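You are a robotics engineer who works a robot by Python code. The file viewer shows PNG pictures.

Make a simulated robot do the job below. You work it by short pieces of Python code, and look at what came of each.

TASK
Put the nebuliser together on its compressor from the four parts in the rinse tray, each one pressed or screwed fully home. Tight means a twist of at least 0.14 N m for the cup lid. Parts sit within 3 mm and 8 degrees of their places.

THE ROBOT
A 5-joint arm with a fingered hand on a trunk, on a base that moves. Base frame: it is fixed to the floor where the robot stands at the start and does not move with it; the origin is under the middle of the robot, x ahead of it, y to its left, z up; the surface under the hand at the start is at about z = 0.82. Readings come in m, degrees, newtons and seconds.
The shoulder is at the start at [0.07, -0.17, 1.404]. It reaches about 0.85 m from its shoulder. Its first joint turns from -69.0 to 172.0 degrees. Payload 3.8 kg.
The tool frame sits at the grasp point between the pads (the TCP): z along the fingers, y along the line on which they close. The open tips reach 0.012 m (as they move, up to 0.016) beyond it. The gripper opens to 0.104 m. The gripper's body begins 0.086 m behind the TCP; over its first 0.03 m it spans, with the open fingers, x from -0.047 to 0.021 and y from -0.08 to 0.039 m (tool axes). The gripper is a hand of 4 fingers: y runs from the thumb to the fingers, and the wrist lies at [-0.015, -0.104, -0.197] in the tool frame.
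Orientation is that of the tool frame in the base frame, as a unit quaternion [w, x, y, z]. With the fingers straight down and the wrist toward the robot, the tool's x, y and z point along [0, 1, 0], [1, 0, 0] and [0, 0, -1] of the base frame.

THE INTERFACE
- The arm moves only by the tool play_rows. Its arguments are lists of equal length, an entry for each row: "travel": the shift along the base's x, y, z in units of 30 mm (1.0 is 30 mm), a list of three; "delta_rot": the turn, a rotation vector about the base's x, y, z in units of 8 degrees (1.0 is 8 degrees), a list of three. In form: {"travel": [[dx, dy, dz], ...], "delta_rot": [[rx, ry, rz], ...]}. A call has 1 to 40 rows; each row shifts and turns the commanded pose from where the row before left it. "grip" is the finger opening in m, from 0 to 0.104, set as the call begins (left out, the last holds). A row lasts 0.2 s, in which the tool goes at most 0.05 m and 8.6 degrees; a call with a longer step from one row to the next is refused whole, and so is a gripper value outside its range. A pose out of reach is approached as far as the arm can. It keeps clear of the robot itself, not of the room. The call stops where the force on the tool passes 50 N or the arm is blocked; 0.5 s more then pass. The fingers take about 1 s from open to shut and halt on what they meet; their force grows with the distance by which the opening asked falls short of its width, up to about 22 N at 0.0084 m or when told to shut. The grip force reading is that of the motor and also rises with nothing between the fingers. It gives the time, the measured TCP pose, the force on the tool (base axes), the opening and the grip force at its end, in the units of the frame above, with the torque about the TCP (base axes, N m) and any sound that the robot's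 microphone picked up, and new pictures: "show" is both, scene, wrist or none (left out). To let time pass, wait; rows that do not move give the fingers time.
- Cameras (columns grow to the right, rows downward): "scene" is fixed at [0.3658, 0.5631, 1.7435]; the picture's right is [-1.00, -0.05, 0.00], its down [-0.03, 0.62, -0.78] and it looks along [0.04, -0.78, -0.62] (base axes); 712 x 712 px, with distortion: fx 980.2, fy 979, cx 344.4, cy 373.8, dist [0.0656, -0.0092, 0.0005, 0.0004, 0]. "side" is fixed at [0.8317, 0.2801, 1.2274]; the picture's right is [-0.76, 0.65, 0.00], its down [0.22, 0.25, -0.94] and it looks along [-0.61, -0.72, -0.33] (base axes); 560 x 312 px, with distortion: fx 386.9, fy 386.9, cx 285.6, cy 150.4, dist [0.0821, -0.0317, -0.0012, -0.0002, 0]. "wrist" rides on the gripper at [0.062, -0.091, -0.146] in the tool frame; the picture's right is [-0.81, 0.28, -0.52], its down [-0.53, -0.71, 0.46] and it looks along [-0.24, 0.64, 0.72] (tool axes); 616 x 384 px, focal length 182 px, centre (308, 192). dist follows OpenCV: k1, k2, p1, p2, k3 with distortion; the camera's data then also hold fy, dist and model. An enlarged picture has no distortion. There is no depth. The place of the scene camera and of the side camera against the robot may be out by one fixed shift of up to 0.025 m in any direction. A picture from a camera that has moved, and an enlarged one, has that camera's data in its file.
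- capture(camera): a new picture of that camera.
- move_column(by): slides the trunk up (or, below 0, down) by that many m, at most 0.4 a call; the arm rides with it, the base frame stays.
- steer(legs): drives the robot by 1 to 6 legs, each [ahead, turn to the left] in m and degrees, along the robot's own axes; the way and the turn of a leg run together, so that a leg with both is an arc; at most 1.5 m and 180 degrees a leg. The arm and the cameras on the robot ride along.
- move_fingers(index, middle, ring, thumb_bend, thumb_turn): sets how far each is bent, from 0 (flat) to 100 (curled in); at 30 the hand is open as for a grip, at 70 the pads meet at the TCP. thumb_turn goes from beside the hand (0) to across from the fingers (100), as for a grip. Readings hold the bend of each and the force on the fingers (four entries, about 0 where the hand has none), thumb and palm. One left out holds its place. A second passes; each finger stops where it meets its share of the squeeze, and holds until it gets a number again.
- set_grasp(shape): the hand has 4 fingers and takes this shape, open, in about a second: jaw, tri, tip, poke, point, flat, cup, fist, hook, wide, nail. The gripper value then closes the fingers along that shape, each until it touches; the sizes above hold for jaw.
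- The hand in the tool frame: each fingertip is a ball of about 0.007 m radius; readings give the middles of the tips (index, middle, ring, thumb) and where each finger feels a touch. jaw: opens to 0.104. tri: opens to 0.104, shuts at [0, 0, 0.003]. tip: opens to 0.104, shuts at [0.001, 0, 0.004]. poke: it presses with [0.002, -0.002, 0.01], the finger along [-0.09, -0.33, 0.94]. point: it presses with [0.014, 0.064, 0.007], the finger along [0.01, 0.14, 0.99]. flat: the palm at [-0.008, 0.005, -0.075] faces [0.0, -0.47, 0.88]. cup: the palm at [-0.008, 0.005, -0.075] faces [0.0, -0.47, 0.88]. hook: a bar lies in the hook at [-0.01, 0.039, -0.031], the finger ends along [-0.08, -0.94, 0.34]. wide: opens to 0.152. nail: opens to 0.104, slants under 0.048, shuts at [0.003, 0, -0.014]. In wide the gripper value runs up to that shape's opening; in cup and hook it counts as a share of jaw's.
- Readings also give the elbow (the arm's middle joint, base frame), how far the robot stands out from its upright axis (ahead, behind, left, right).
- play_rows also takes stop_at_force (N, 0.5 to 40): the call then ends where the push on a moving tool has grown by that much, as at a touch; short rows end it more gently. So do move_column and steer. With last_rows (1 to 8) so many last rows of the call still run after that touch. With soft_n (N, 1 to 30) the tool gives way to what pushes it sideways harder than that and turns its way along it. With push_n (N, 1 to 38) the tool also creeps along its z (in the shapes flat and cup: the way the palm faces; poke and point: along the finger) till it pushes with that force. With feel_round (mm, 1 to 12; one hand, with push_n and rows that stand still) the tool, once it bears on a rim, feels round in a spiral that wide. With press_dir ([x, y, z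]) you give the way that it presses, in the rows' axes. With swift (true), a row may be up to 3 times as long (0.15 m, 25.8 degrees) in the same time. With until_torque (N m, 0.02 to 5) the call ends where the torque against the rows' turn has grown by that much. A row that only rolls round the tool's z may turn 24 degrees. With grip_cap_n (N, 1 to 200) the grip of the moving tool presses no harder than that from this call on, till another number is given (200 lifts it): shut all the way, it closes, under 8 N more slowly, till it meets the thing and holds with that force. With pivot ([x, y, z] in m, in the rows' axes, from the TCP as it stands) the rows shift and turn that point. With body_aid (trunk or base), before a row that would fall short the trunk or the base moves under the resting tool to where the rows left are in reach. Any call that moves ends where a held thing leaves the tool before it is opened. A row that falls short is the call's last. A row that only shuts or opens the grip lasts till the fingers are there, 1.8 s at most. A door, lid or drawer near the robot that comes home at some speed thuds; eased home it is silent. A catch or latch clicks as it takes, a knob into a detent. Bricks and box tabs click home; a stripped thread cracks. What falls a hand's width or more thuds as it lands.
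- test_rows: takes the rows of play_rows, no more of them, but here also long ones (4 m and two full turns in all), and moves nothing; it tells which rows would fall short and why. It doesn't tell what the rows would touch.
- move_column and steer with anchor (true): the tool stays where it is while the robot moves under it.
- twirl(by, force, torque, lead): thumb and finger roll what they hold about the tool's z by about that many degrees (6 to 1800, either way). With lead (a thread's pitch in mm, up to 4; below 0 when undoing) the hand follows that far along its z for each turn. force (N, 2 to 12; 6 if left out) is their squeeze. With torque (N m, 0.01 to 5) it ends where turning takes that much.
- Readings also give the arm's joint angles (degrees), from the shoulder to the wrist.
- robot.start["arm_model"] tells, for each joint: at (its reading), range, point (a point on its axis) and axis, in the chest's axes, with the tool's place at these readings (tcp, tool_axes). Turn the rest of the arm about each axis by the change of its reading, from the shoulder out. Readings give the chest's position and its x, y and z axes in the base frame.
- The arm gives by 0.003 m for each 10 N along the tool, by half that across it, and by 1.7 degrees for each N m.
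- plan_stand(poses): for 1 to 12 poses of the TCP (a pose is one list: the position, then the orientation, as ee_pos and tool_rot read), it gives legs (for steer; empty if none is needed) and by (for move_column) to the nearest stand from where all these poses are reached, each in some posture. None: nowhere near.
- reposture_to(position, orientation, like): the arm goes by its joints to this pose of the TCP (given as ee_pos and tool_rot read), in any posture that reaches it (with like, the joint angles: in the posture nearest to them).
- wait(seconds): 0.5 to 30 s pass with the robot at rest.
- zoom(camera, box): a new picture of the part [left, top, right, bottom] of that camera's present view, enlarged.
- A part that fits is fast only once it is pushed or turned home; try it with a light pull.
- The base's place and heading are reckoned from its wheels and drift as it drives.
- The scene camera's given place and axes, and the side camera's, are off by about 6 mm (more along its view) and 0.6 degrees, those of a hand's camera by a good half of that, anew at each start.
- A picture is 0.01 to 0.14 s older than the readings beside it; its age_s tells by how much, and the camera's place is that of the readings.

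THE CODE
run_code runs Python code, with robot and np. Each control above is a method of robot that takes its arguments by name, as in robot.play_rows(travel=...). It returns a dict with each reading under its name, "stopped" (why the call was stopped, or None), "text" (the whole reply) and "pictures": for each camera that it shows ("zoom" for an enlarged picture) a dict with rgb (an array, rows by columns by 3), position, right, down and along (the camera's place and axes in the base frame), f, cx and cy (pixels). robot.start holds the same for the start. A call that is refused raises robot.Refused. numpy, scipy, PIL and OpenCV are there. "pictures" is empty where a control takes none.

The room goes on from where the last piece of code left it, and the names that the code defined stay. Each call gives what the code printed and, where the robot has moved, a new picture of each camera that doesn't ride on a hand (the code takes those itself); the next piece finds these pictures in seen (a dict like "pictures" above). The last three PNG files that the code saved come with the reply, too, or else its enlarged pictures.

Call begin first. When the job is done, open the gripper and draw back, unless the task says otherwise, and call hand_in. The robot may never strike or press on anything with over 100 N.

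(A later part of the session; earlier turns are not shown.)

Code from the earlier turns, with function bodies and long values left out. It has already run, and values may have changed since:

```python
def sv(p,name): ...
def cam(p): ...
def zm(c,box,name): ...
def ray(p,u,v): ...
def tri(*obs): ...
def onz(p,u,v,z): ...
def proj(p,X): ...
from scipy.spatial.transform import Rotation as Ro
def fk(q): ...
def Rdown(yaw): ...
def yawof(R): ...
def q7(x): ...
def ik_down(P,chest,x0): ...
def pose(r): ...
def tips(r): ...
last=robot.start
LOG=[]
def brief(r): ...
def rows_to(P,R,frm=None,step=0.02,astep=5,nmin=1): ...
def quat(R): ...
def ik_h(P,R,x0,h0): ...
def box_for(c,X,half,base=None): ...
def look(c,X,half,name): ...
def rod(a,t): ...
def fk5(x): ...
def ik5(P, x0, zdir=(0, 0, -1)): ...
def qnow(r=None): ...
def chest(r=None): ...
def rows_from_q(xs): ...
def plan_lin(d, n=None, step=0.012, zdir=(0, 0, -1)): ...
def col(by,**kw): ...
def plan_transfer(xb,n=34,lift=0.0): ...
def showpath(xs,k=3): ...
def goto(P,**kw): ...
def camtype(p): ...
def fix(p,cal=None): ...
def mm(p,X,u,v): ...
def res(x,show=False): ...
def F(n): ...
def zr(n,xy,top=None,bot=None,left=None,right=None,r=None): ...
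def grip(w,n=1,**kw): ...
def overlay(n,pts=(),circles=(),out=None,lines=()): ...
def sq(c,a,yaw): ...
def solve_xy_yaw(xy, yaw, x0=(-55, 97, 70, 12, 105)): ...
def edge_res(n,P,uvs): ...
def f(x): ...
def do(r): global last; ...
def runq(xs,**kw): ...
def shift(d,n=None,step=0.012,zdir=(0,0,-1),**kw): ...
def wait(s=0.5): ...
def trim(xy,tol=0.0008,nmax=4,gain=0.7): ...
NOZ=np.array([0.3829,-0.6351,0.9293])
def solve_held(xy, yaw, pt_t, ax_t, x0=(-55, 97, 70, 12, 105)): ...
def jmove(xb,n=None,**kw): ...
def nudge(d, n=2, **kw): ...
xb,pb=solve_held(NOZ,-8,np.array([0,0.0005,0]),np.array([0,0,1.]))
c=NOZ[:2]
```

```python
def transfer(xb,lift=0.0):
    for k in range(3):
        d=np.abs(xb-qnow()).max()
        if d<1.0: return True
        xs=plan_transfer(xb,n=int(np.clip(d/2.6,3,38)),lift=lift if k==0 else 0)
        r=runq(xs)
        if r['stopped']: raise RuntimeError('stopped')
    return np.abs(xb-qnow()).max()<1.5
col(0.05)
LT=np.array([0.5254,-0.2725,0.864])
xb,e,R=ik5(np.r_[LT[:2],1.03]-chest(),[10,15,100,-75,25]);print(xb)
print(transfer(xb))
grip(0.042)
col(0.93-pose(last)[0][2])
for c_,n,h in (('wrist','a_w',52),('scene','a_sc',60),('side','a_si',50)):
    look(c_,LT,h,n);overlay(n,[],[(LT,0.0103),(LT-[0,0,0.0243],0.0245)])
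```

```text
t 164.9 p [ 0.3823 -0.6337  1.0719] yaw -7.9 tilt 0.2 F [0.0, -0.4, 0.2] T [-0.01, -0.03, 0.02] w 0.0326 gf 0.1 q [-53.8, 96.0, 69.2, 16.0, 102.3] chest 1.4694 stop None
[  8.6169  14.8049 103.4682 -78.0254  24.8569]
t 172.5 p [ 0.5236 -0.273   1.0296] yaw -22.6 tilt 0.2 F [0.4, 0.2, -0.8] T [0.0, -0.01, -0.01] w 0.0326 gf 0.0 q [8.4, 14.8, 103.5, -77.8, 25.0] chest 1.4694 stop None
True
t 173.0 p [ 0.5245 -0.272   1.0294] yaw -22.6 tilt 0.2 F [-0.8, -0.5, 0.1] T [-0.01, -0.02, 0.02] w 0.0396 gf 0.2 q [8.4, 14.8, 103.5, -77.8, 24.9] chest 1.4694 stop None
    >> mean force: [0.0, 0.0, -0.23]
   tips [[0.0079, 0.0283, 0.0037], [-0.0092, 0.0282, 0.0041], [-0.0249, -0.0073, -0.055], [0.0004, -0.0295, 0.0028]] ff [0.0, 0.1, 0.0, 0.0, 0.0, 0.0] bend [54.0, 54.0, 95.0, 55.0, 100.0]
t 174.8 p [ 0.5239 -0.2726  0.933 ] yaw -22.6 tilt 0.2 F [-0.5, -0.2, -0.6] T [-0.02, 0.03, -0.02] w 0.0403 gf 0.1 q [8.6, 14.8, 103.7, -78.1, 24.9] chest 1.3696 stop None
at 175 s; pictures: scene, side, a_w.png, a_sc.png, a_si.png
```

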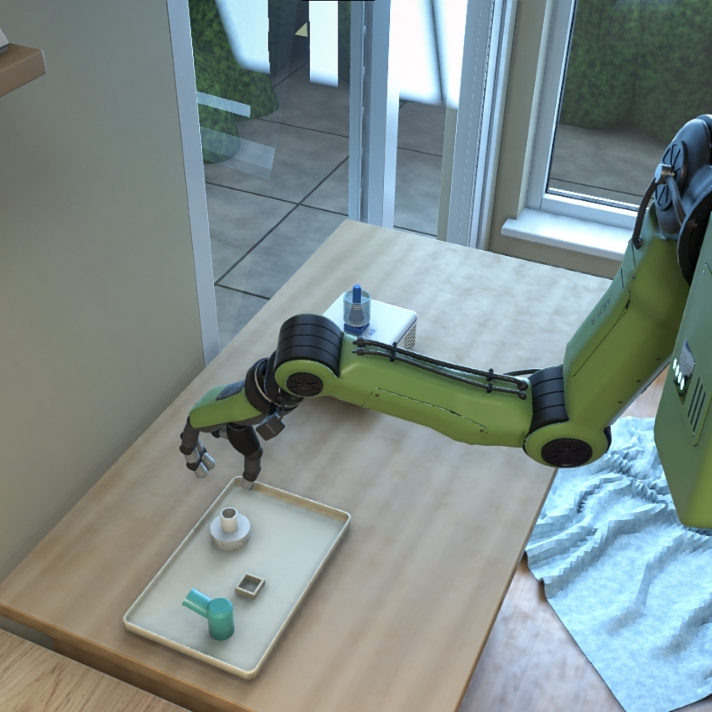

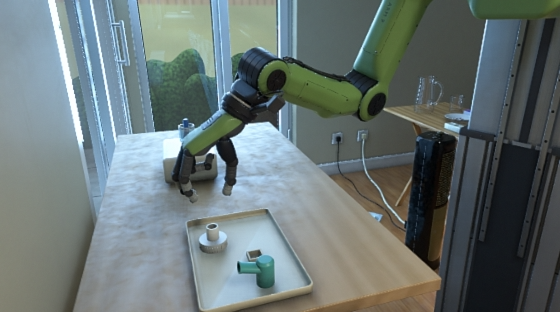

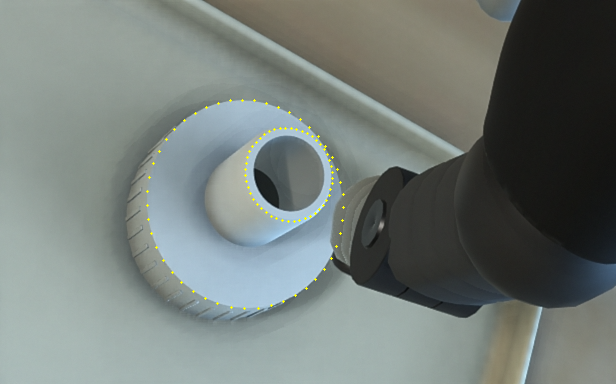

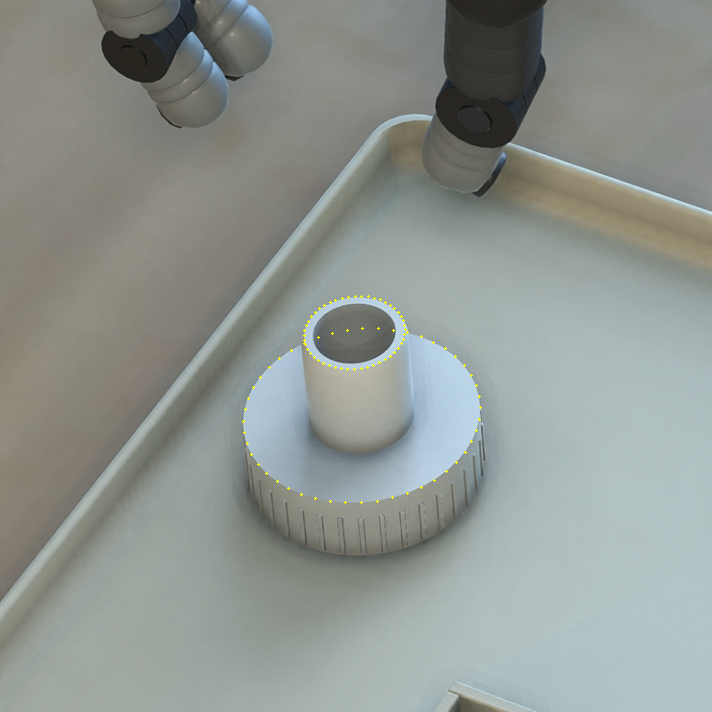

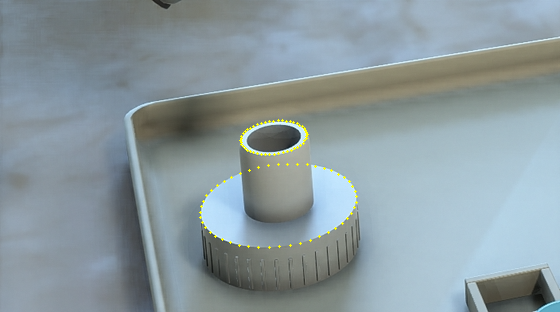

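```python
goto([LT[0],LT[1],0.88],step=0.008)
trim(LT,tol=0.0012,nmax=2,gain=0.6)
col(0.8565-pose(last)[0][2],stop_at_force=3)
for c_,n,h in (('wrist','a_w',52),('scene','a_sc',50),('side','a_si',42)):
    look(c_,LT-[0,0,0.012],h,n);overlay(n,list(tips(last))+[pose(last)[0]],[(LT,0.0103),(LT-[0,0,0.0243],0.0245)])
```

```text
t 176.5 p [ 0.5237 -0.2719  0.8776] yaw -20.3 tilt 0.2 F [0.5, -0.3, 0.1] T [0.02, 0.01, -0.02] w 0.0404 gf 0.0 q [6.8, 13.5, 94.9, -67.3, 22.8] chest 1.3695 stop None
t 177.3 p [ 0.5262 -0.2727  0.8783] yaw -20.3 tilt 0.0 F [-0.1, 0.3, 1.2] T [0.0, 0.0, -0.01] w 0.0404 gf 0.2 q [7.0, 13.5, 94.7, -67.2, 22.8] chest 1.3695 stop None
t 179.2 p [ 0.526  -0.2739  0.8556] yaw -20.3 tilt 0.0 F [0.0, -0.1, 0.0] T [0.0, 0.0, 0.04] w 0.0404 gf 0.1 q [7.0, 13.6, 94.4, -66.9, 22.8] chest 1.3484 stop None
at 179 s; pictures: scene, side, a_w.png, a_sc.png, a_si.png
```

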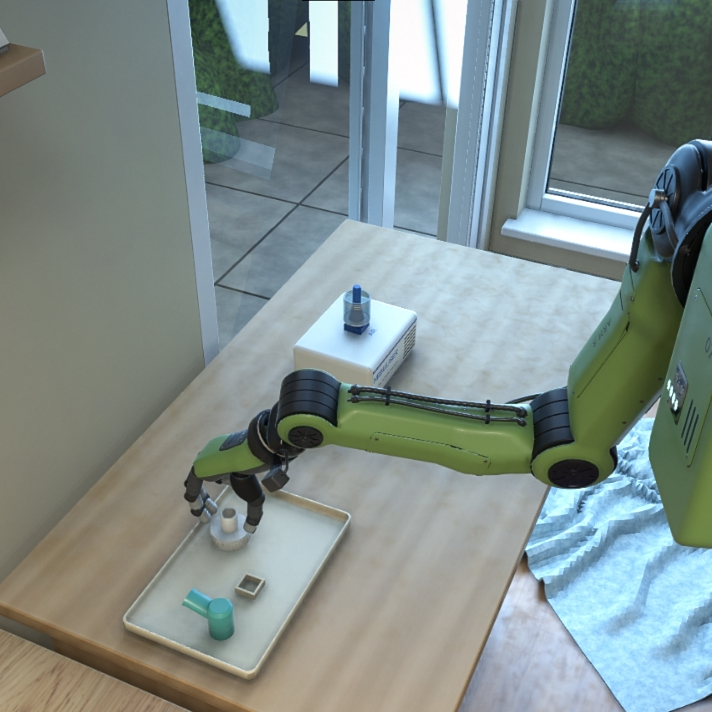

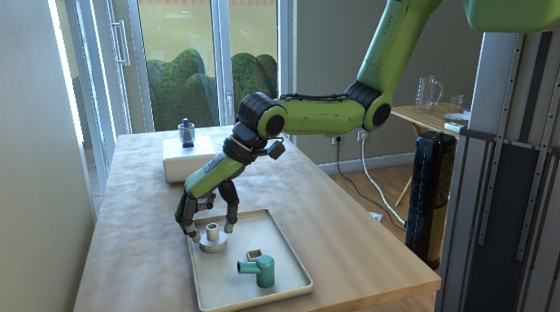

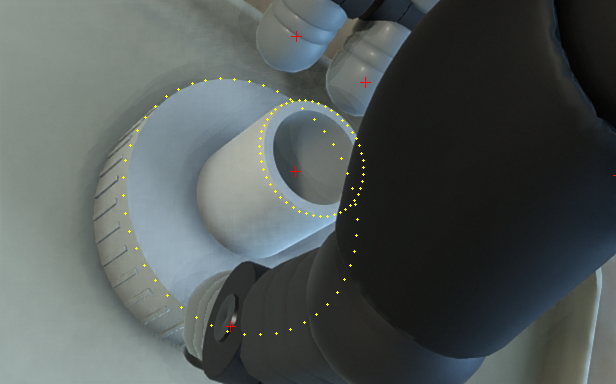

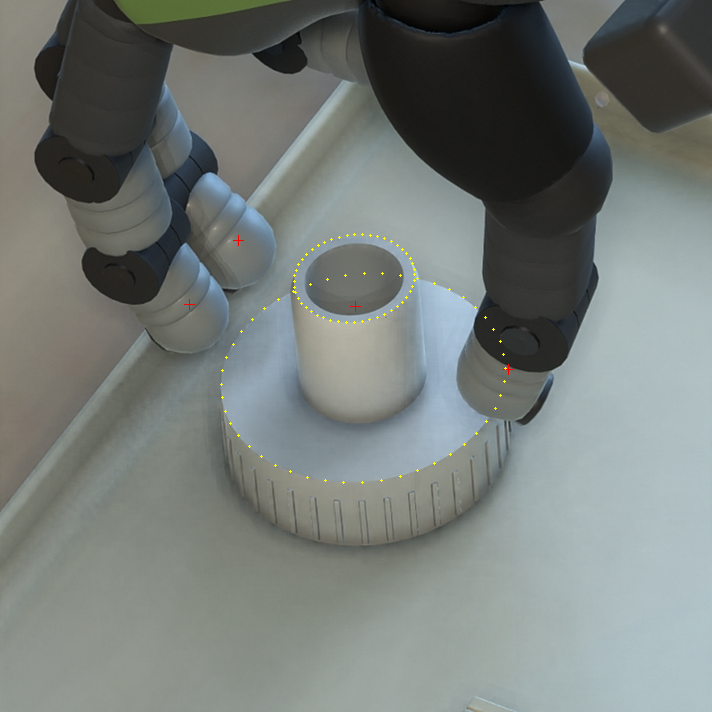

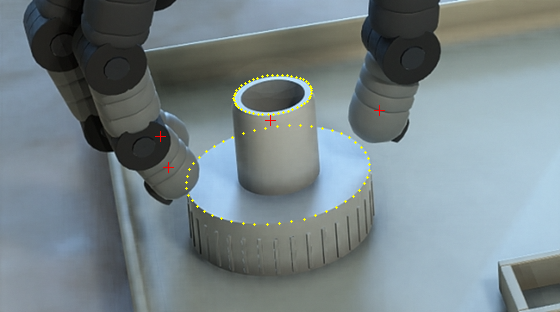

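```python
col(0.0015)
grip(0.028);grip(0.0,n=4,grip_cap_n=5);grip(0.0,n=3,grip_cap_n=10)
p0=pose(last)[0]
col(0.05)
p,R=pose(last);L2=LT+[0,0,0.05]
for c_,n,h in (('wrist','a_w',52),('scene','a_sc',50),('side','a_si',42)):
    look(c_,L2-[0,0,0.018],h,n);overlay(n,[],[(L2,0.0103),(L2-[0,0,0.0243],0.0245),(L2-[0,0,0.0403],0.0245)])
```

```text
t 179.9 p [ 0.526  -0.2723  0.8569] yaw -20.3 tilt 0.0 F [-0.4, 0.1, -0.1] T [0.02, -0.01, 0.01] w 0.0404 gf 0.0 q [7.0, 13.6, 94.7, -67.2, 22.8] chest 1.3484 stop None
t 181.0 p [ 0.5261 -0.2726  0.857 ] yaw -20.3 tilt 0.0 F [0.7, -0.2, -0.7] T [-0.02, 0.01, -0.03] w 0.028 gf 0.0 q [7.0, 13.6, 94.7, -67.2, 22.8] chest 1.3484 stop None
    >> mean force: [-0.25, -0.14, 0.08]
   tips [[0.0081, 0.021, 0.0039], [-0.0096, 0.0201, 0.0027], [-0.0254, -0.0067, -0.0559], [0.0002, -0.0189, 0.0022]] ff [0.0, 0.0, 0.1, 0.0, 0.1, 0.0] bend [60.0, 61.0, 95.0, 60.0, 100.0]
t 182.7 p [ 0.526  -0.2725  0.857 ] yaw -20.3 tilt 0.0 F [0.2, -0.1, 0.3] T [-0.01, 0.0, -0.05] w 0.0161 gf 4.2 q [7.0, 13.6, 94.7, -67.2, 22.8] chest 1.3484 stop None
    >> mean force: [-0.03, 0.02, 0.13]
   tips [[0.0081, 0.0147, 0.0037], [-0.009, 0.0154, 0.0035], [-0.0247, -0.0057, -0.0614], [-0.0003, -0.016, 0.0034]] ff [1.5, 2.0, 0.0, 0.0, 3.2, 0.0] bend [65.0, 64.0, 99.0, 64.0, 100.0]
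t 183.4 p [ 0.5261 -0.2726  0.857 ] yaw -20.3 tilt 0.0 F [-0.7, -0.2, 0.3] T [0.02, 0.0, -0.04] w 0.0152 gf 9.4 q [7.0, 13.6, 94.7, -67.2, 22.8] chest 1.3484 stop None
    >> mean force: [-0.22, 0.44, 0.43]
   tips [[0.0095, 0.0142, 0.0029], [-0.0085, 0.0142, 0.0047], [-0.0253, -0.006, -0.0656], [0.0004, -0.015, 0.0031]] ff [3.8, 4.6, 0.1, 0.1, 8.8, 0.1] bend [65.0, 65.0, 100.0, 64.0, 100.0]
t 184.6 p [ 0.526  -0.2736  0.9055] yaw -20.3 tilt 0.0 F [-0.4, 1.0, -0.8] T [-0.02, 0.0, 0.01] w 0.0153 gf 9.4 q [7.0, 13.6, 94.7, -67.2, 22.8] chest 1.3997 stop None
at 185 s; pictures: scene, side, a_w.png, a_sc.png, a_si.png
```

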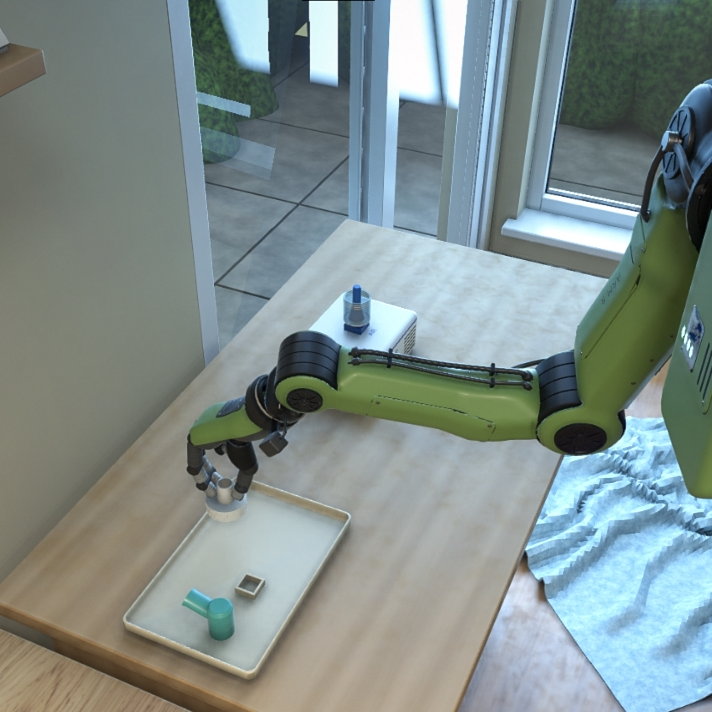

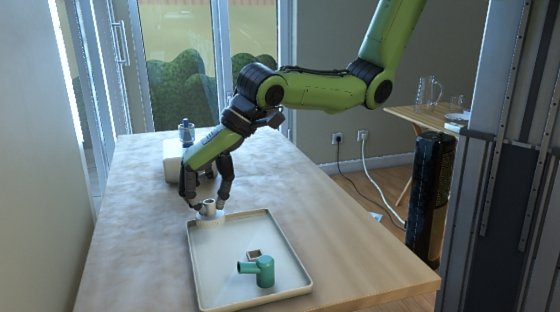

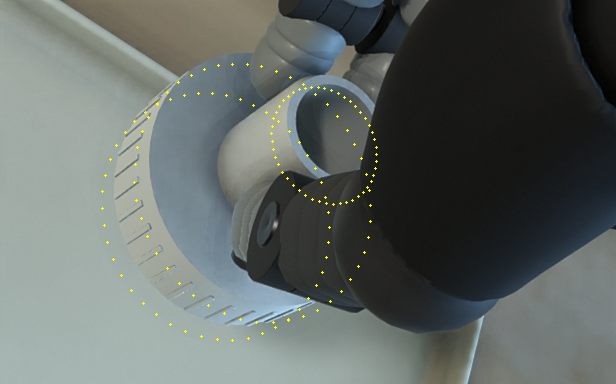

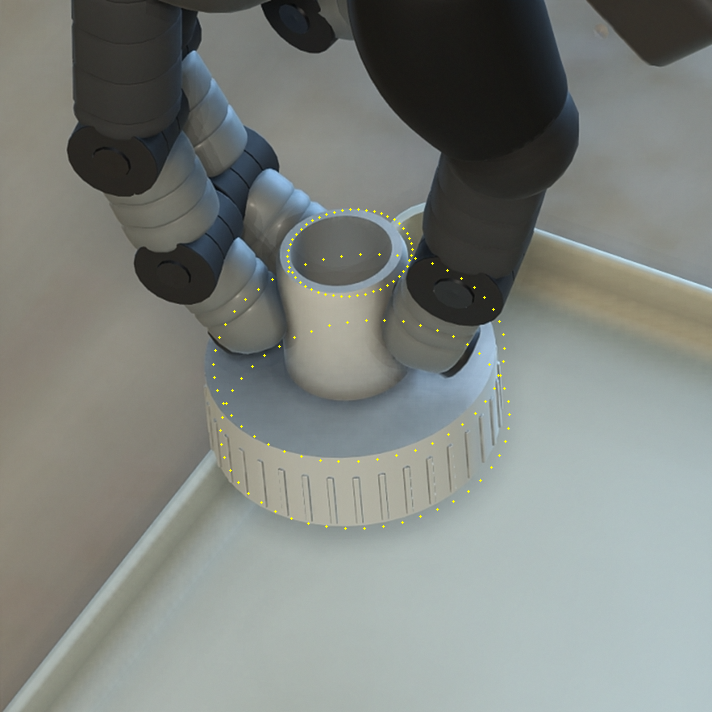

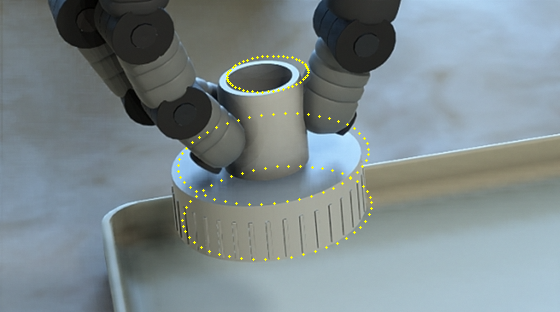

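```python
ct,e=tri((F('a_sc'),343,249),(F('a_si'),260,77));print(ct,e,R.T@(ct-p))
lid_t=R.T@(ct-p)+[0,0,0.04]
x0=(-55,97,70,12,105)
for y in range(10,-61,-5):
    x0,pb=solve_xy_yaw(NOZ[:2],y,x0);print(y,np.round(x0,1),round(pb[2],4))
col(1.47-chest()[2])
shift([0,0,0.075])
xb,pb=solve_held(NOZ,-12,lid_t,np.array([0,0,1.]))
ok=transfer(xb);print(ok)
if ok:
    col(1.003-pose(last)[0][2])
    p,R=pose(last);lb=p+R@lid_t;print('lid bottom',lb)
    for c_,n,h in (('wrist','a_w',52),('scene','a_sc',45),('side','a_si',40)):
        look(c_,NOZ+[0,0,0.04],h,n);overlay(n,[],[(np.r_[NOZ[:2],lb[2]],0.0245),(np.r_[NOZ[:2],lb[2]+0.016],0.0245),(np.r_[NOZ[:2],lb[2]+0.04],0.0103)])
```

```text
[ 0.5268 -0.2743  0.9128] [0.1, 0.1] [-0.0004  0.0009 -0.0073]
10 [-52.6  97.6  60.9  35.2  89.7] -0.3653
5 [-52.7  96.9  63.3  29.8  92.9] -0.3756
0 [-53.   96.3  65.5  24.5  96.4] -0.3847
-5 [-53.4  96.1  67.7  19.3 100.1] -0.3925
-10 [-54.1  96.1  69.8  14.2 104.1] -0.3992
-15 [-55.   96.4  71.8   9.2 108.6] -0.4048
-20 [-56.2  97.2  73.6   4.4 113.6] -0.4096
-25 [-57.9  98.4  75.3  -0.2 119.1] -0.4139
-30 [-60.1 100.1  76.7  -4.5 125.4] -0.418
-35 [-63.  102.4  77.8  -8.5 132.5] -0.4227
-40 [-66.6 105.4  78.4 -12.1 140.6] -0.4289
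-45 [-71.3 109.1  78.3 -15.1 149.8] -0.4377
-50 [-77.2 113.5  77.2 -17.3 160.3] -0.4509
-55 [-84.9 119.   74.4 -18.6 172.6] -0.4713
-60 [-95.4 125.7  68.4 -18.3 187.3] -0.5038
t 186.0 p [ 0.5268 -0.2732  0.9757] yaw -19.8 tilt 0.1 F [0.2, 0.7, 0.2] T [-0.01, 0.03, -0.03] w 0.0153 gf 9.5 q [7.0, 13.6, 94.6, -67.0, 22.5] chest 1.4694 stop None
t 187.8 p [ 0.5261 -0.2737  1.0529] yaw -23.4 tilt 0.4 F [-0.6, 0.6, 0.6] T [0.02, -0.04, 0.02] w 0.0153 gf 10.4 q [10.0, 15.2, 106.4, -82.1, 25.3] chest 1.4694 stop None
t 195.3 p [ 0.3816 -0.6353  1.0652] yaw -11.9 tilt 0.1 F [-0.1, -0.3, 0.1] T [-0.05, 0.0, 0.01] w 0.0149 gf 10.2 q [-54.4, 96.0, 70.8, 12.0, 105.7] chest 1.4683 stop None
True
t 196.6 p [ 0.3806 -0.6349  1.0035] yaw -11.9 tilt 0.1 F [0.6, -0.7, -0.2] T [0.0, -0.01, -0.03] w 0.0149 gf 9.9 q [-54.5, 96.1, 70.9, 11.8, 105.7] chest 1.4072 stop None
lid bottom [ 0.3814 -0.6355  0.9708]
at 197 s; pictures: scene, side, a_w.png, a_sc.png, a_si.png
```

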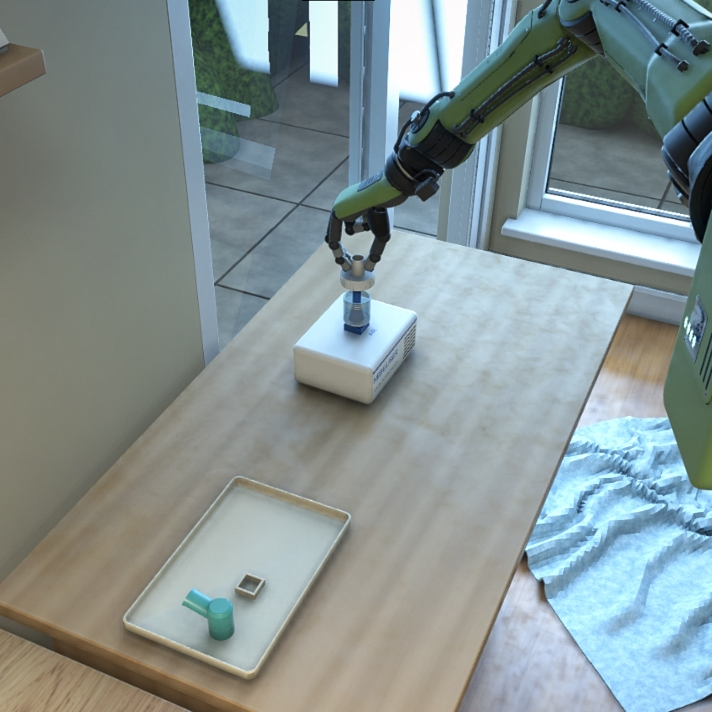

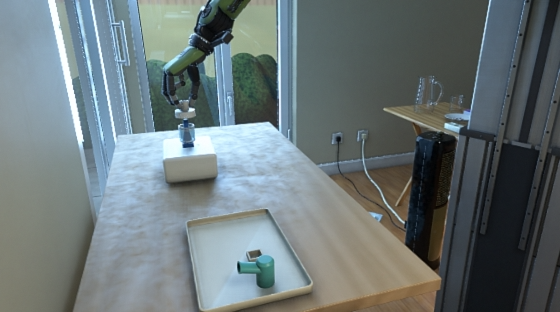

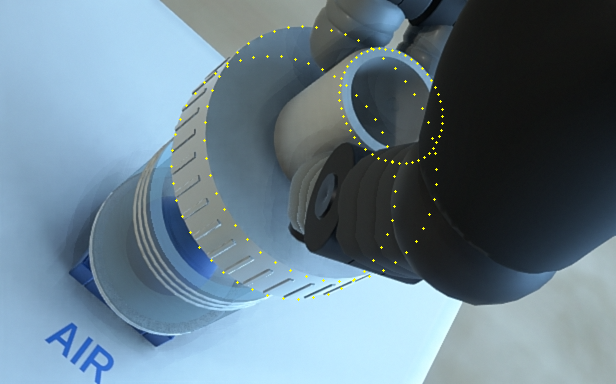

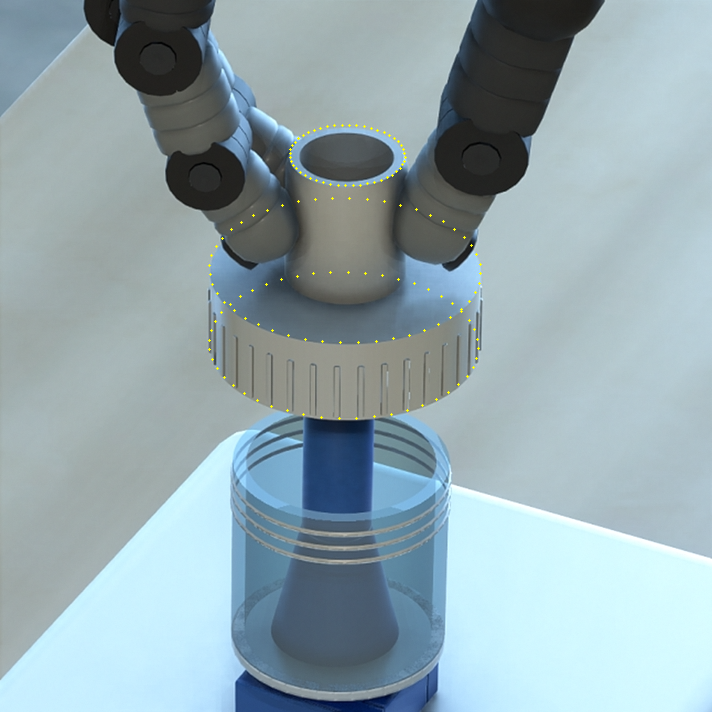

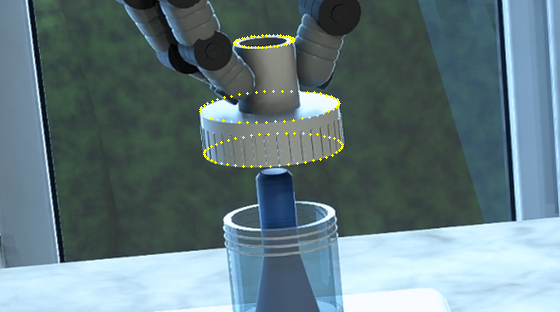

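```python
col(-0.02,stop_at_force=3)
if not last['stopped']: col(-0.02,stop_at_force=3)
wait()
p,R=pose(last);lb=p+R@lid_t;print('lid bottom',lb)
for c_,n,h in (('wrist','a_w',52),('scene','a_sc',40),('side','a_si',36)):
    look(c_,NOZ+[0,0,0.018],h,n);overlay(n,[],[(np.r_[NOZ[:2],lb[2]],0.0245),(np.r_[NOZ[:2],lb[2]+0.016],0.0245),(np.r_[NOZ[:2],lb[2]+0.04],0.0103)])
```

```text
t 198.3 p [ 0.3813 -0.6334  0.9834] yaw -11.9 tilt 0.1 F [1.2, -0.1, 0.0] T [0.03, 0.01, -0.02] w 0.0149 gf 10.3 q [-54.4, 95.9, 71.0, 11.8, 105.6] chest 1.3883 stop None
t 199.9 p [ 0.3824 -0.6358  0.9716] yaw -11.9 tilt 0.2 F [0.1, -0.7, 0.5] T [0.01, 0.0, 0.0] w 0.0147 gf 9.7 q [-54.4, 96.0, 70.9, 11.8, 105.6] chest 1.3743 stop the force on the tool changed by as much as was asked; the commanded pose is now the measured one
t 200.5 p [ 0.3823 -0.6357  0.9718] yaw -11.9 tilt 0.2 F [0.2, -0.2, 0.7] T [-0.03, -0.01, 0.01] w 0.0146 gf 9.2 q [-54.4, 96.0, 70.9, 11.8, 105.6] chest 1.3742 stop None
    >> mean force: [0.45, -0.23, -0.06]
lid bottom [ 0.3831 -0.6363  0.9391]
at 200 s; pictures: scene, side, a_w.png, a_sc.png, a_si.png
```

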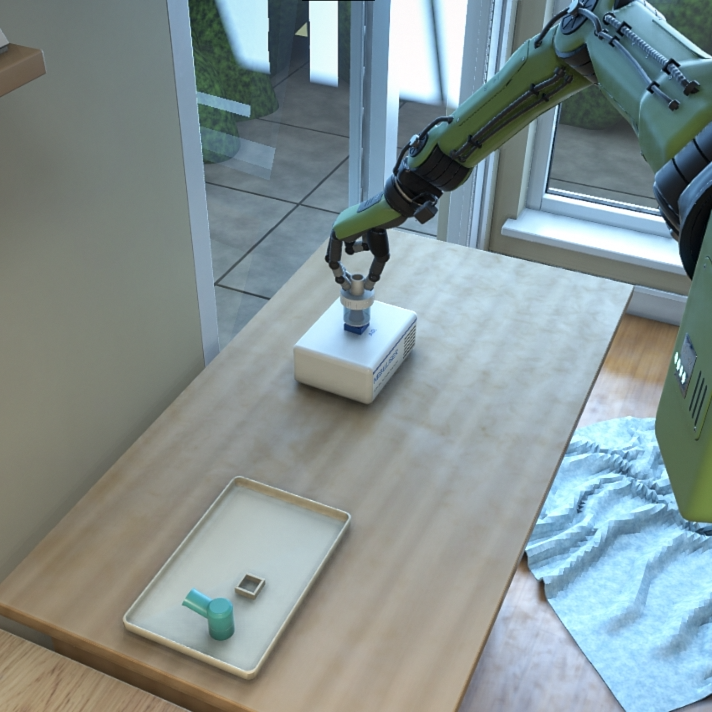

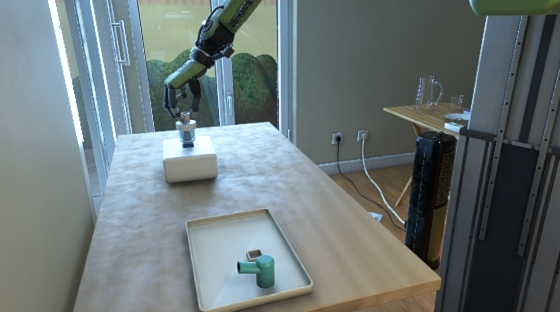

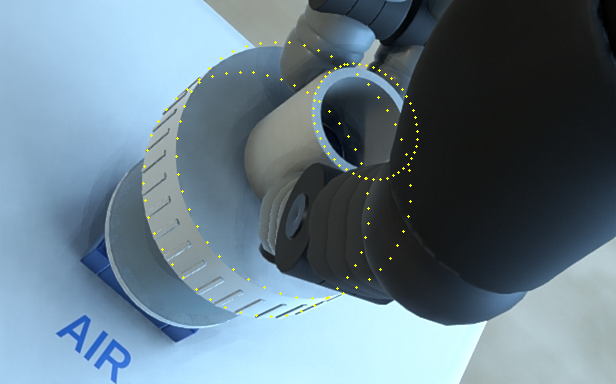

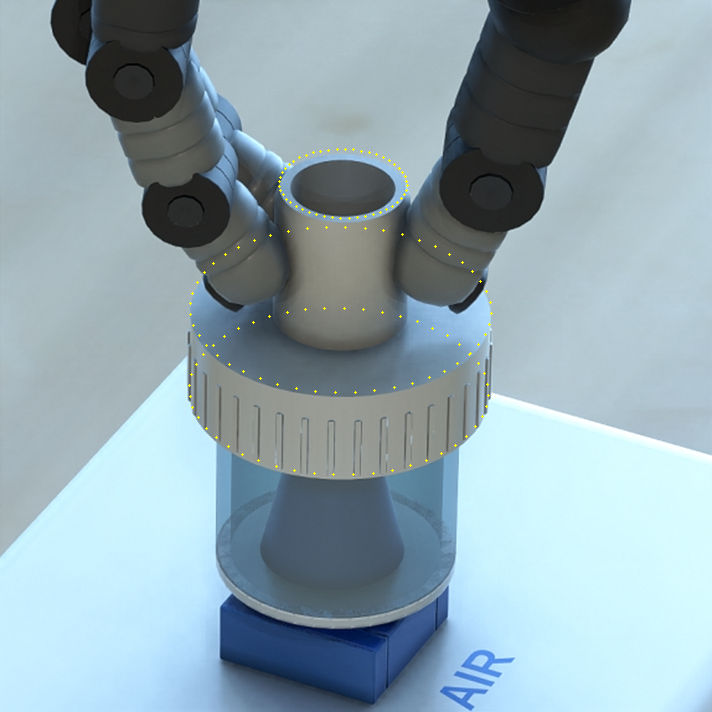

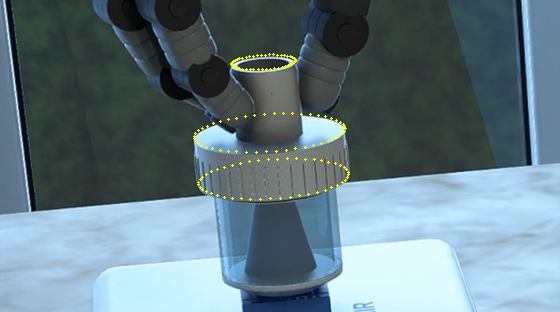

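```python
def yawstep(dy,n=2,**kw):
    x=qnow();p0,R0_,_,_=fk5(x);Rt=Ro.from_euler('z',dy,degrees=True).as_matrix()@R0_
    for it in range(30):
        p,R,J,_=fk5(x);e=np.r_[p0[:2]-p[:2],0.2*Ro.from_matrix(Rt@R.T).as_rotvec()]
        x=x+np.degrees(np.linalg.solve(np.r_[J[:2],0.2*J[3:]],e))
    dz=fk5(x)[0][2]-p0[2]
    r=jmove(x,n=n,**kw);return dz
def fmean():
    r=robot.wait(seconds=0.5);global last;last=r;LOG.append(r)
    if 'heard' in r['text']: print('   >>',[l for l in r['text'].split('\n') if 'heard' in l])
    return np.array(r['mean force'])
for k in range(4):
    dz=yawstep(-2.0);f=fmean();print('   dz',round(dz,4),f)
    if np.linalg.norm(f)>9: break
    col(max(0.001,-dz-0.0002*(f[2]<3)))
print(fmean())
for c_,n,h in (('wrist','a_w',52),('scene','a_sc',40),('side','a_si',36)):
    look(c_,NOZ+[0,0,0.018],h,n);overlay(n,[],[(np.r_[NOZ[:2],0.938],0.0245),(np.r_[NOZ[:2],0.954],0.0245),(np.r_[NOZ[:2],0.978],0.0103)])
```

```text
t 201.2 p [ 0.3821 -0.6337  0.9708] yaw -13.8 tilt 0.1 F [-1.3, 0.8, 3.4] T [0.03, -0.03, 0.03] w 0.0156 gf 10.2 q [-54.7, 96.2, 71.4, 10.2, 107.3] chest 1.3742 stop None
   dz -0.0022 [-0.24  0.76  3.14]
t 202.3 p [ 0.3817 -0.6337  0.9712] yaw -13.8 tilt 0.1 F [0.6, 1.2, 0.3] T [-0.02, -0.01, 0.03] w 0.0156 gf 9.7 q [-54.7, 96.0, 71.6, 10.1, 107.2] chest 1.3768 stop None
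t 202.9 p [ 0.3818 -0.6336  0.9708] yaw -15.8 tilt 0.1 F [-0.2, 1.9, 3.6] T [0.01, -0.02, 0.06] w 0.0156 gf 9.7 q [-55.1, 96.3, 72.2, 8.3, 109.1] chest 1.3768 stop None
   dz -0.002 [0.14 1.32 2.64]
t 204.1 p [ 0.3819 -0.6335  0.9709] yaw -15.8 tilt 0.1 F [-1.6, 3.0, 1.9] T [0.02, -0.01, 0.03] w 0.0156 gf 10.3 q [-55.1, 96.4, 72.2, 8.4, 109.2] chest 1.3767 stop None
t 204.8 p [ 0.3818 -0.6346  0.9711] yaw -17.7 tilt 0.0 F [0.1, 0.6, 3.1] T [0.0, -0.02, 0.02] w 0.0151 gf 10.0 q [-55.5, 96.5, 73.0, 6.4, 110.9] chest 1.3797 stop None
   dz -0.0019 [-0.73  0.61  3.73]
t 205.9 p [ 0.3819 -0.6351  0.9713] yaw -17.7 tilt 0.2 F [-1.0, 1.2, 3.2] T [0.03, 0.04, 0.02] w 0.0147 gf 10.1 q [-55.5, 96.5, 72.9, 6.6, 111.0] chest 1.3796 stop None
t 206.8 p [ 0.3821 -0.6351  0.9707] yaw -20.1 tilt 0.3 F [-0.7, 1.0, 3.5] T [0.04, -0.01, 0.0] w 0.0155 gf 10.2 q [-56.5, 97.3, 73.8, 4.1, 113.7] chest 1.3809 stop None
   dz -0.0018 [-0.17  0.51  3.42]
t 207.8 p [ 0.3819 -0.6351  0.9713] yaw -20.0 tilt 0.4 F [0.7, 0.9, 1.6] T [0.01, -0.04, -0.04] w 0.0152 gf 10.0 q [-56.5, 97.3, 73.9, 4.0, 113.6] chest 1.3838 stop None
[0.43 0.5  0.3 ]
at 208 s; pictures: scene, side, a_w.png, a_sc.png, a_si.png
```

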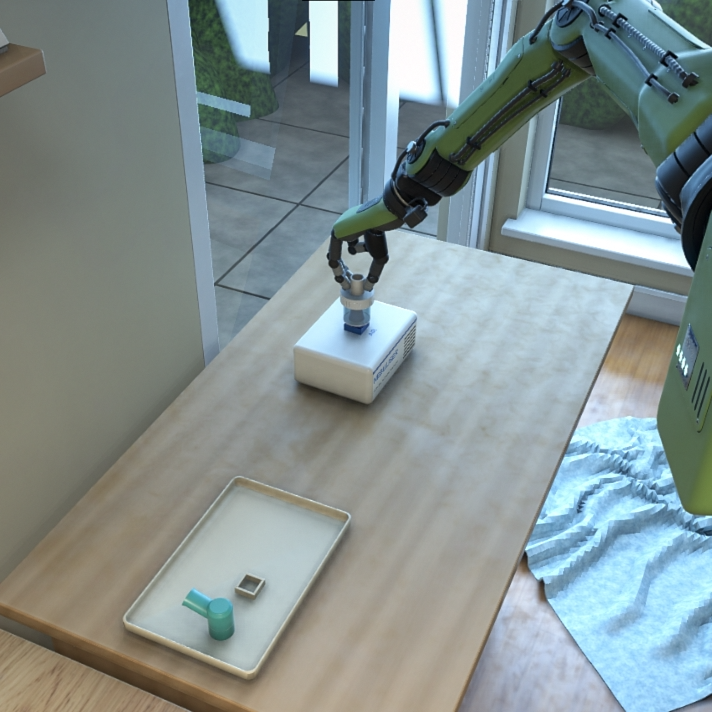

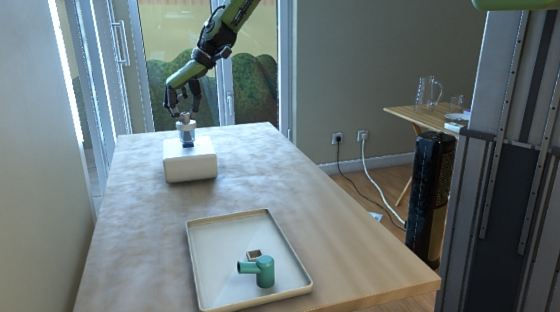

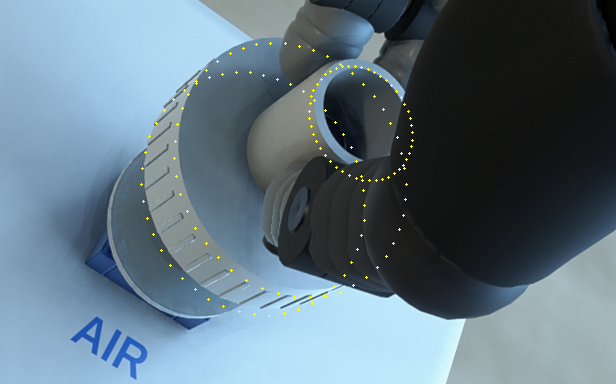

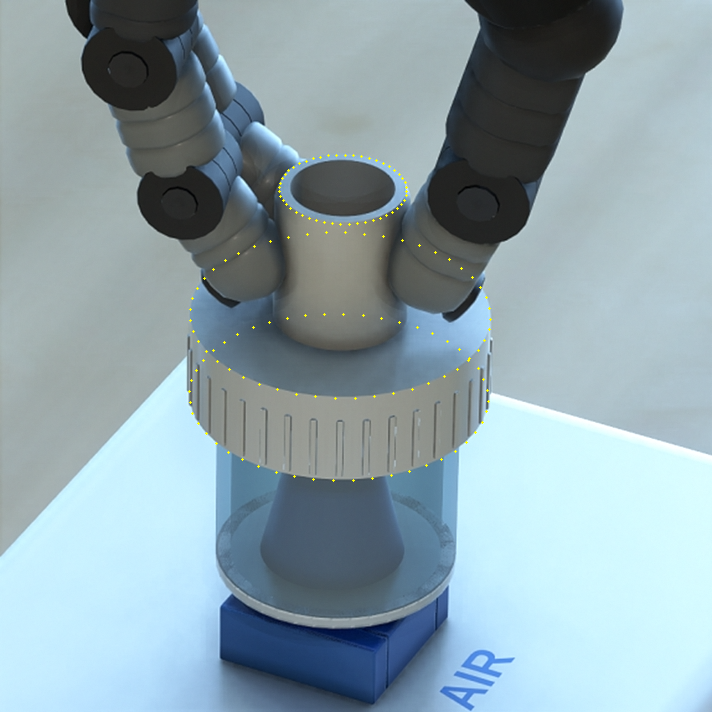

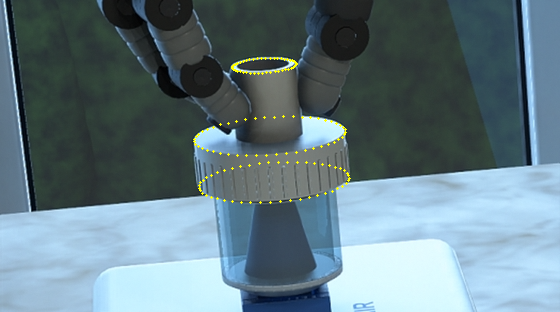

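```python
for k in range(5):
    dz=yawstep(-3.0);f=fmean();print('   dz',round(dz,4),f)
    if np.linalg.norm(f)>10: break
    col(max(0.001,-dz-0.0003*(f[2]<3)))
    if yawof(pose(last)[1])<-33.5: break
print(fmean())
grip(0.028,n=2);grip(0.044)
col(0.05)
def lidview(zb,pre='a',wrist=False):
    for c_,n,h in ((('wrist',pre+'_w',52),) if wrist else ())+(('scene',pre+'_sc',40),('side',pre+'_si',36)):
        look(c_,NOZ+[0,0,0.018],h,n);overlay(n,[],[(np.r_[NOZ[:2],zb],0.0245),(np.r_[NOZ[:2],zb+0.016],0.0245),(np.r_[NOZ[:2],zb+0.04],0.0103)])
lidview(0.938,'l0',True)
```

```text
t 209.1 p [ 0.3821 -0.6348  0.9706] yaw -23.0 tilt 0.2 F [0.6, 0.8, 5.3] T [-0.03, 0.0, 0.05] w 0.0147 gf 10.0 q [-57.0, 97.6, 74.9, 1.2, 116.4] chest 1.3831 stop None
   dz -0.0025 [-0.08  1.35  5.64]
t 210.4 p [ 0.3809 -0.634   0.9715] yaw -23.0 tilt 0.3 F [2.1, 0.4, -0.6] T [-0.06, -0.03, -0.02] w 0.0145 gf 10.7 q [-57.1, 97.5, 75.1, 1.0, 116.4] chest 1.3858 stop None
t 211.1 p [ 0.3811 -0.634   0.9706] yaw -25.7 tilt 0.3 F [1.2, 1.1, 5.2] T [-0.01, -0.03, 0.04] w 0.0149 gf 10.0 q [-58.0, 98.2, 75.9, -1.5, 119.5] chest 1.3852 stop None
   dz -0.0024 [1.7  0.81 5.12]
t 212.3 p [ 0.3807 -0.6342  0.9711] yaw -25.7 tilt 0.1 F [0.8, 1.0, 0.9] T [0.01, 0.01, 0.02] w 0.0149 gf 9.9 q [-58.0, 98.3, 75.9, -1.4, 119.6] chest 1.3881 stop None
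t 213.0 p [ 0.382  -0.6346  0.9693] yaw -28.9 tilt 0.2 F [1.7, 1.1, 4.0] T [0.0, 0.0, -0.01] w 0.0148 gf 9.8 q [-59.3, 99.3, 76.9, -4.4, 123.4] chest 1.3867 stop None
   dz -0.0024 [0.37 0.79 5.25]
t 214.0 p [ 0.3823 -0.6341  0.9704] yaw -28.9 tilt 0.2 F [1.8, 1.1, 0.6] T [-0.01, 0.0, 0.02] w 0.015 gf 9.6 q [-59.3, 99.2, 77.0, -4.4, 123.3] chest 1.391 stop None
t 214.6 p [ 0.3816 -0.6354  0.9707] yaw -31.6 tilt 0.5 F [-0.2, 1.6, 4.7] T [-0.03, -0.02, 0.0] w 0.0147 gf 9.8 q [-60.6, 100.4, 77.5, -6.5, 127.1] chest 1.3898 stop None
   dz -0.0025 [-0.15  1.59  5.93]
t 215.6 p [ 0.3815 -0.6334  0.9697] yaw -31.7 tilt 0.3 F [1.2, 0.4, 0.1] T [0.0, -0.02, 0.07] w 0.0145 gf 10.0 q [-60.7, 100.3, 77.7, -6.7, 127.0] chest 1.3931 stop None
t 216.3 p [ 0.382  -0.6345  0.9705] yaw -35.1 tilt 0.5 F [-0.6, 1.5, 5.3] T [0.01, -0.03, 0.02] w 0.0148 gf 10.6 q [-62.6, 102.1, 78.3, -9.3, 131.9] chest 1.3923 stop None
   dz -0.0027 [0.05 0.99 5.24]
t 217.3 p [ 0.3818 -0.6346  0.971 ] yaw -35.0 tilt 0.3 F [0.4, 1.4, 1.2] T [-0.02, -0.02, 0.01] w 0.0148 gf 9.9 q [-62.7, 102.0, 78.4, -9.4, 131.8] chest 1.3945 stop None
[1.77 0.68 0.44]
t 219.1 p [ 0.381  -0.6355  0.9721] yaw -35.1 tilt 0.3 F [-0.1, 0.0, -0.8] T [-0.02, 0.01, 0.03] w 0.0283 gf 0.0 q [-62.7, 101.9, 78.4, -9.3, 131.8] chest 1.3953 stop None
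    >> mean force: [0.57, 0.28, 0.06]
   tips [[0.0086, 0.0212, 0.0041], [-0.0091, 0.0207, 0.0037], [-0.0249, -0.0077, -0.0568], [-0.001, -0.0208, 0.0027]] ff [0.1, 0.1, 0.0, 0.0, 0.0, 0.0] bend [60.0, 59.0, 96.0, 59.0, 100.0]
t 219.8 p [ 0.3814 -0.6354  0.9722] yaw -35.0 tilt 0.5 F [0.7, -0.3, -0.4] T [0.02, -0.01, -0.01] w 0.0431 gf 0.1 q [-62.7, 102.0, 78.4, -9.3, 131.8] chest 1.3953 stop None
    >> mean force: [0.18, 0.12, 0.0]
   tips [[0.0079, 0.0293, 0.0038], [-0.0091, 0.0286, 0.0038], [-0.0244, -0.0072, -0.0559], [-0.0003, -0.0301, 0.0029]] ff [0.0, 0.0, 0.0, 0.0, 0.1, 0.0] bend [53.0, 53.0, 95.0, 55.0, 100.0]
t 221.1 p [ 0.3812 -0.634   1.02  ] yaw -35.0 tilt 0.4 F [0.0, -0.1, -0.6] T [0.02, 0.0, -0.02] w 0.0431 gf 0.1 q [-62.5, 101.8, 78.5, -9.4, 131.6] chest 1.4449 stop None
at 221 s; pictures: scene, side, l0_w.png, l0_sc.png, l0_si.png
```

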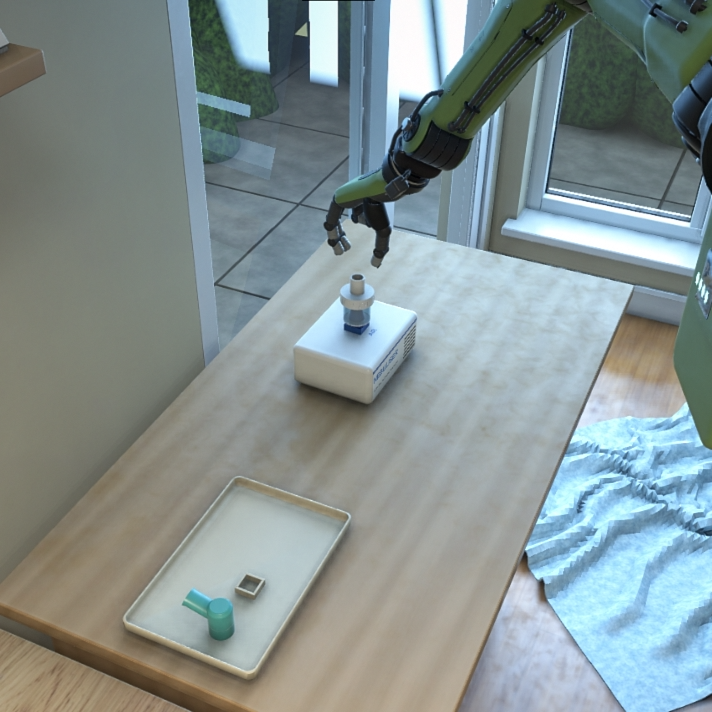

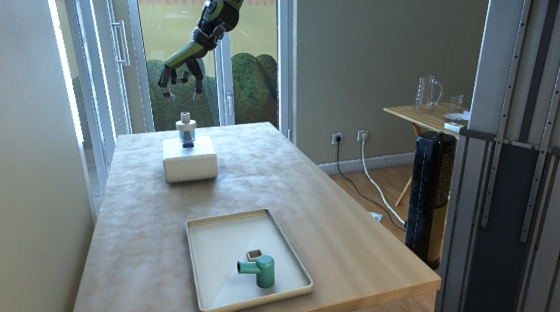

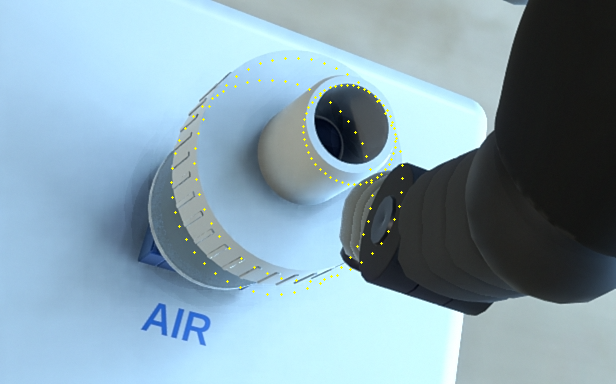

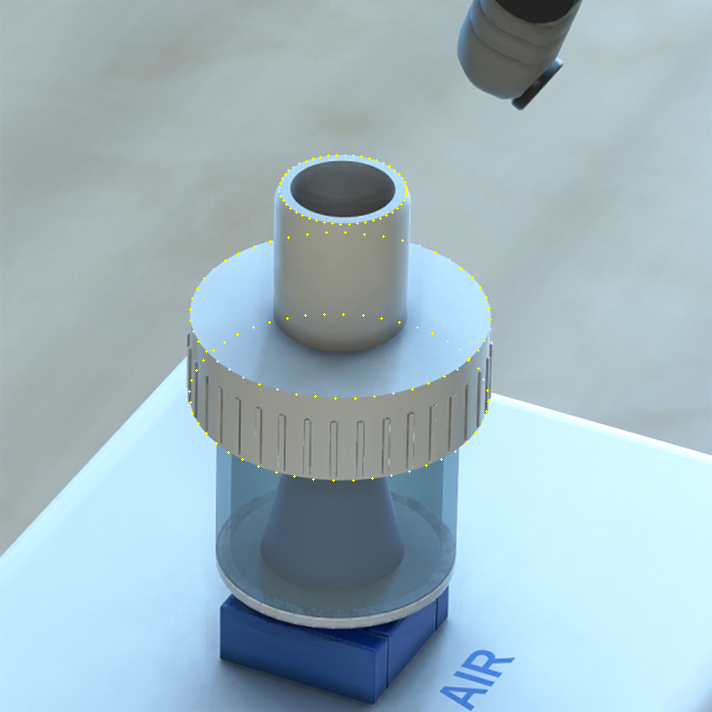

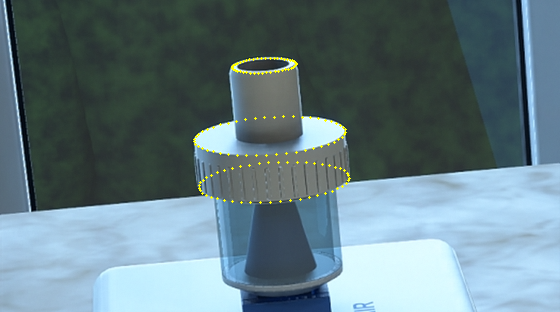

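```python
do(robot.set_grasp(shape='tip'));grip(0.036,grip_cap_n=200)
xb,pb=solve_held(NOZ,-8,np.array([0.0007,0,0]),np.array([0,0,1.]))
jmove(xb)
col(0.9705-pose(last)[0][2],stop_at_force=3)
for c_,n,h in (('wrist','a_w',52),('scene','a_sc',40),('side','a_si',36)):
    look(c_,NOZ+[0,0,0.04],h,n);overlay(n,[tips(last)[0],tips(last)[3]],[(np.r_[NOZ[:2],0.978],0.0103)])
print(tips(last))
```

```text
t 222.0 p [ 0.3812 -0.6342  1.0205] yaw -35.0 tilt 0.4 F [0.6, 0.4, 0.1] T [-0.01, 0.02, 0.0] w 0.0912 gf 0.1 q [-62.5, 101.8, 78.4, -9.3, 131.7] chest 1.445 stop None
t 223.8 p [ 0.3813 -0.6343  1.0204] yaw -35.0 tilt 0.4 F [-0.4, -1.2, -0.2] T [-0.03, 0.02, 0.01] w 0.032 gf 0.0 q [-62.5, 101.8, 78.4, -9.3, 131.7] chest 1.445 stop None
    >> mean force: [0.19, 0.13, 0.05]
   tips [[0.0005, 0.0192, 0.003], [-0.0088, -0.0034, -0.049], [-0.0244, -0.0072, -0.0559], [-0.0007, -0.0205, 0.0026]] ff [0.1, 0.1, 0.0, 0.1, 0.0, 0.0] bend [62.0, 94.0, 96.0, 58.0, 100.0]
t 227.2 p [ 0.3818 -0.636   1.0484] yaw -7.9 tilt 0.4 F [-0.2, -0.2, 0.8] T [0.01, 0.0, -0.02] w 0.0337 gf 0.1 q [-54.1, 96.3, 69.0, 16.0, 102.4] chest 1.4467 stop None
t 232.8 p [ 0.3829 -0.6358  0.97  ] yaw -7.9 tilt 0.4 F [-0.5, -0.2, -0.2] T [-0.02, 0.01, -0.03] w 0.0337 gf 0.0 q [-54.1, 96.3, 68.9, 16.1, 102.5] chest 1.3668 stop None
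[[ 0.4078 -0.6391  0.9659]
 [ 0.3783 -0.644   1.016 ]
 [ 0.3738 -0.6595  1.0253]
 [ 0.3568 -0.6325  0.9661]]
at 233 s; pictures: scene, side, a_w.png, a_sc.png, a_si.png
```

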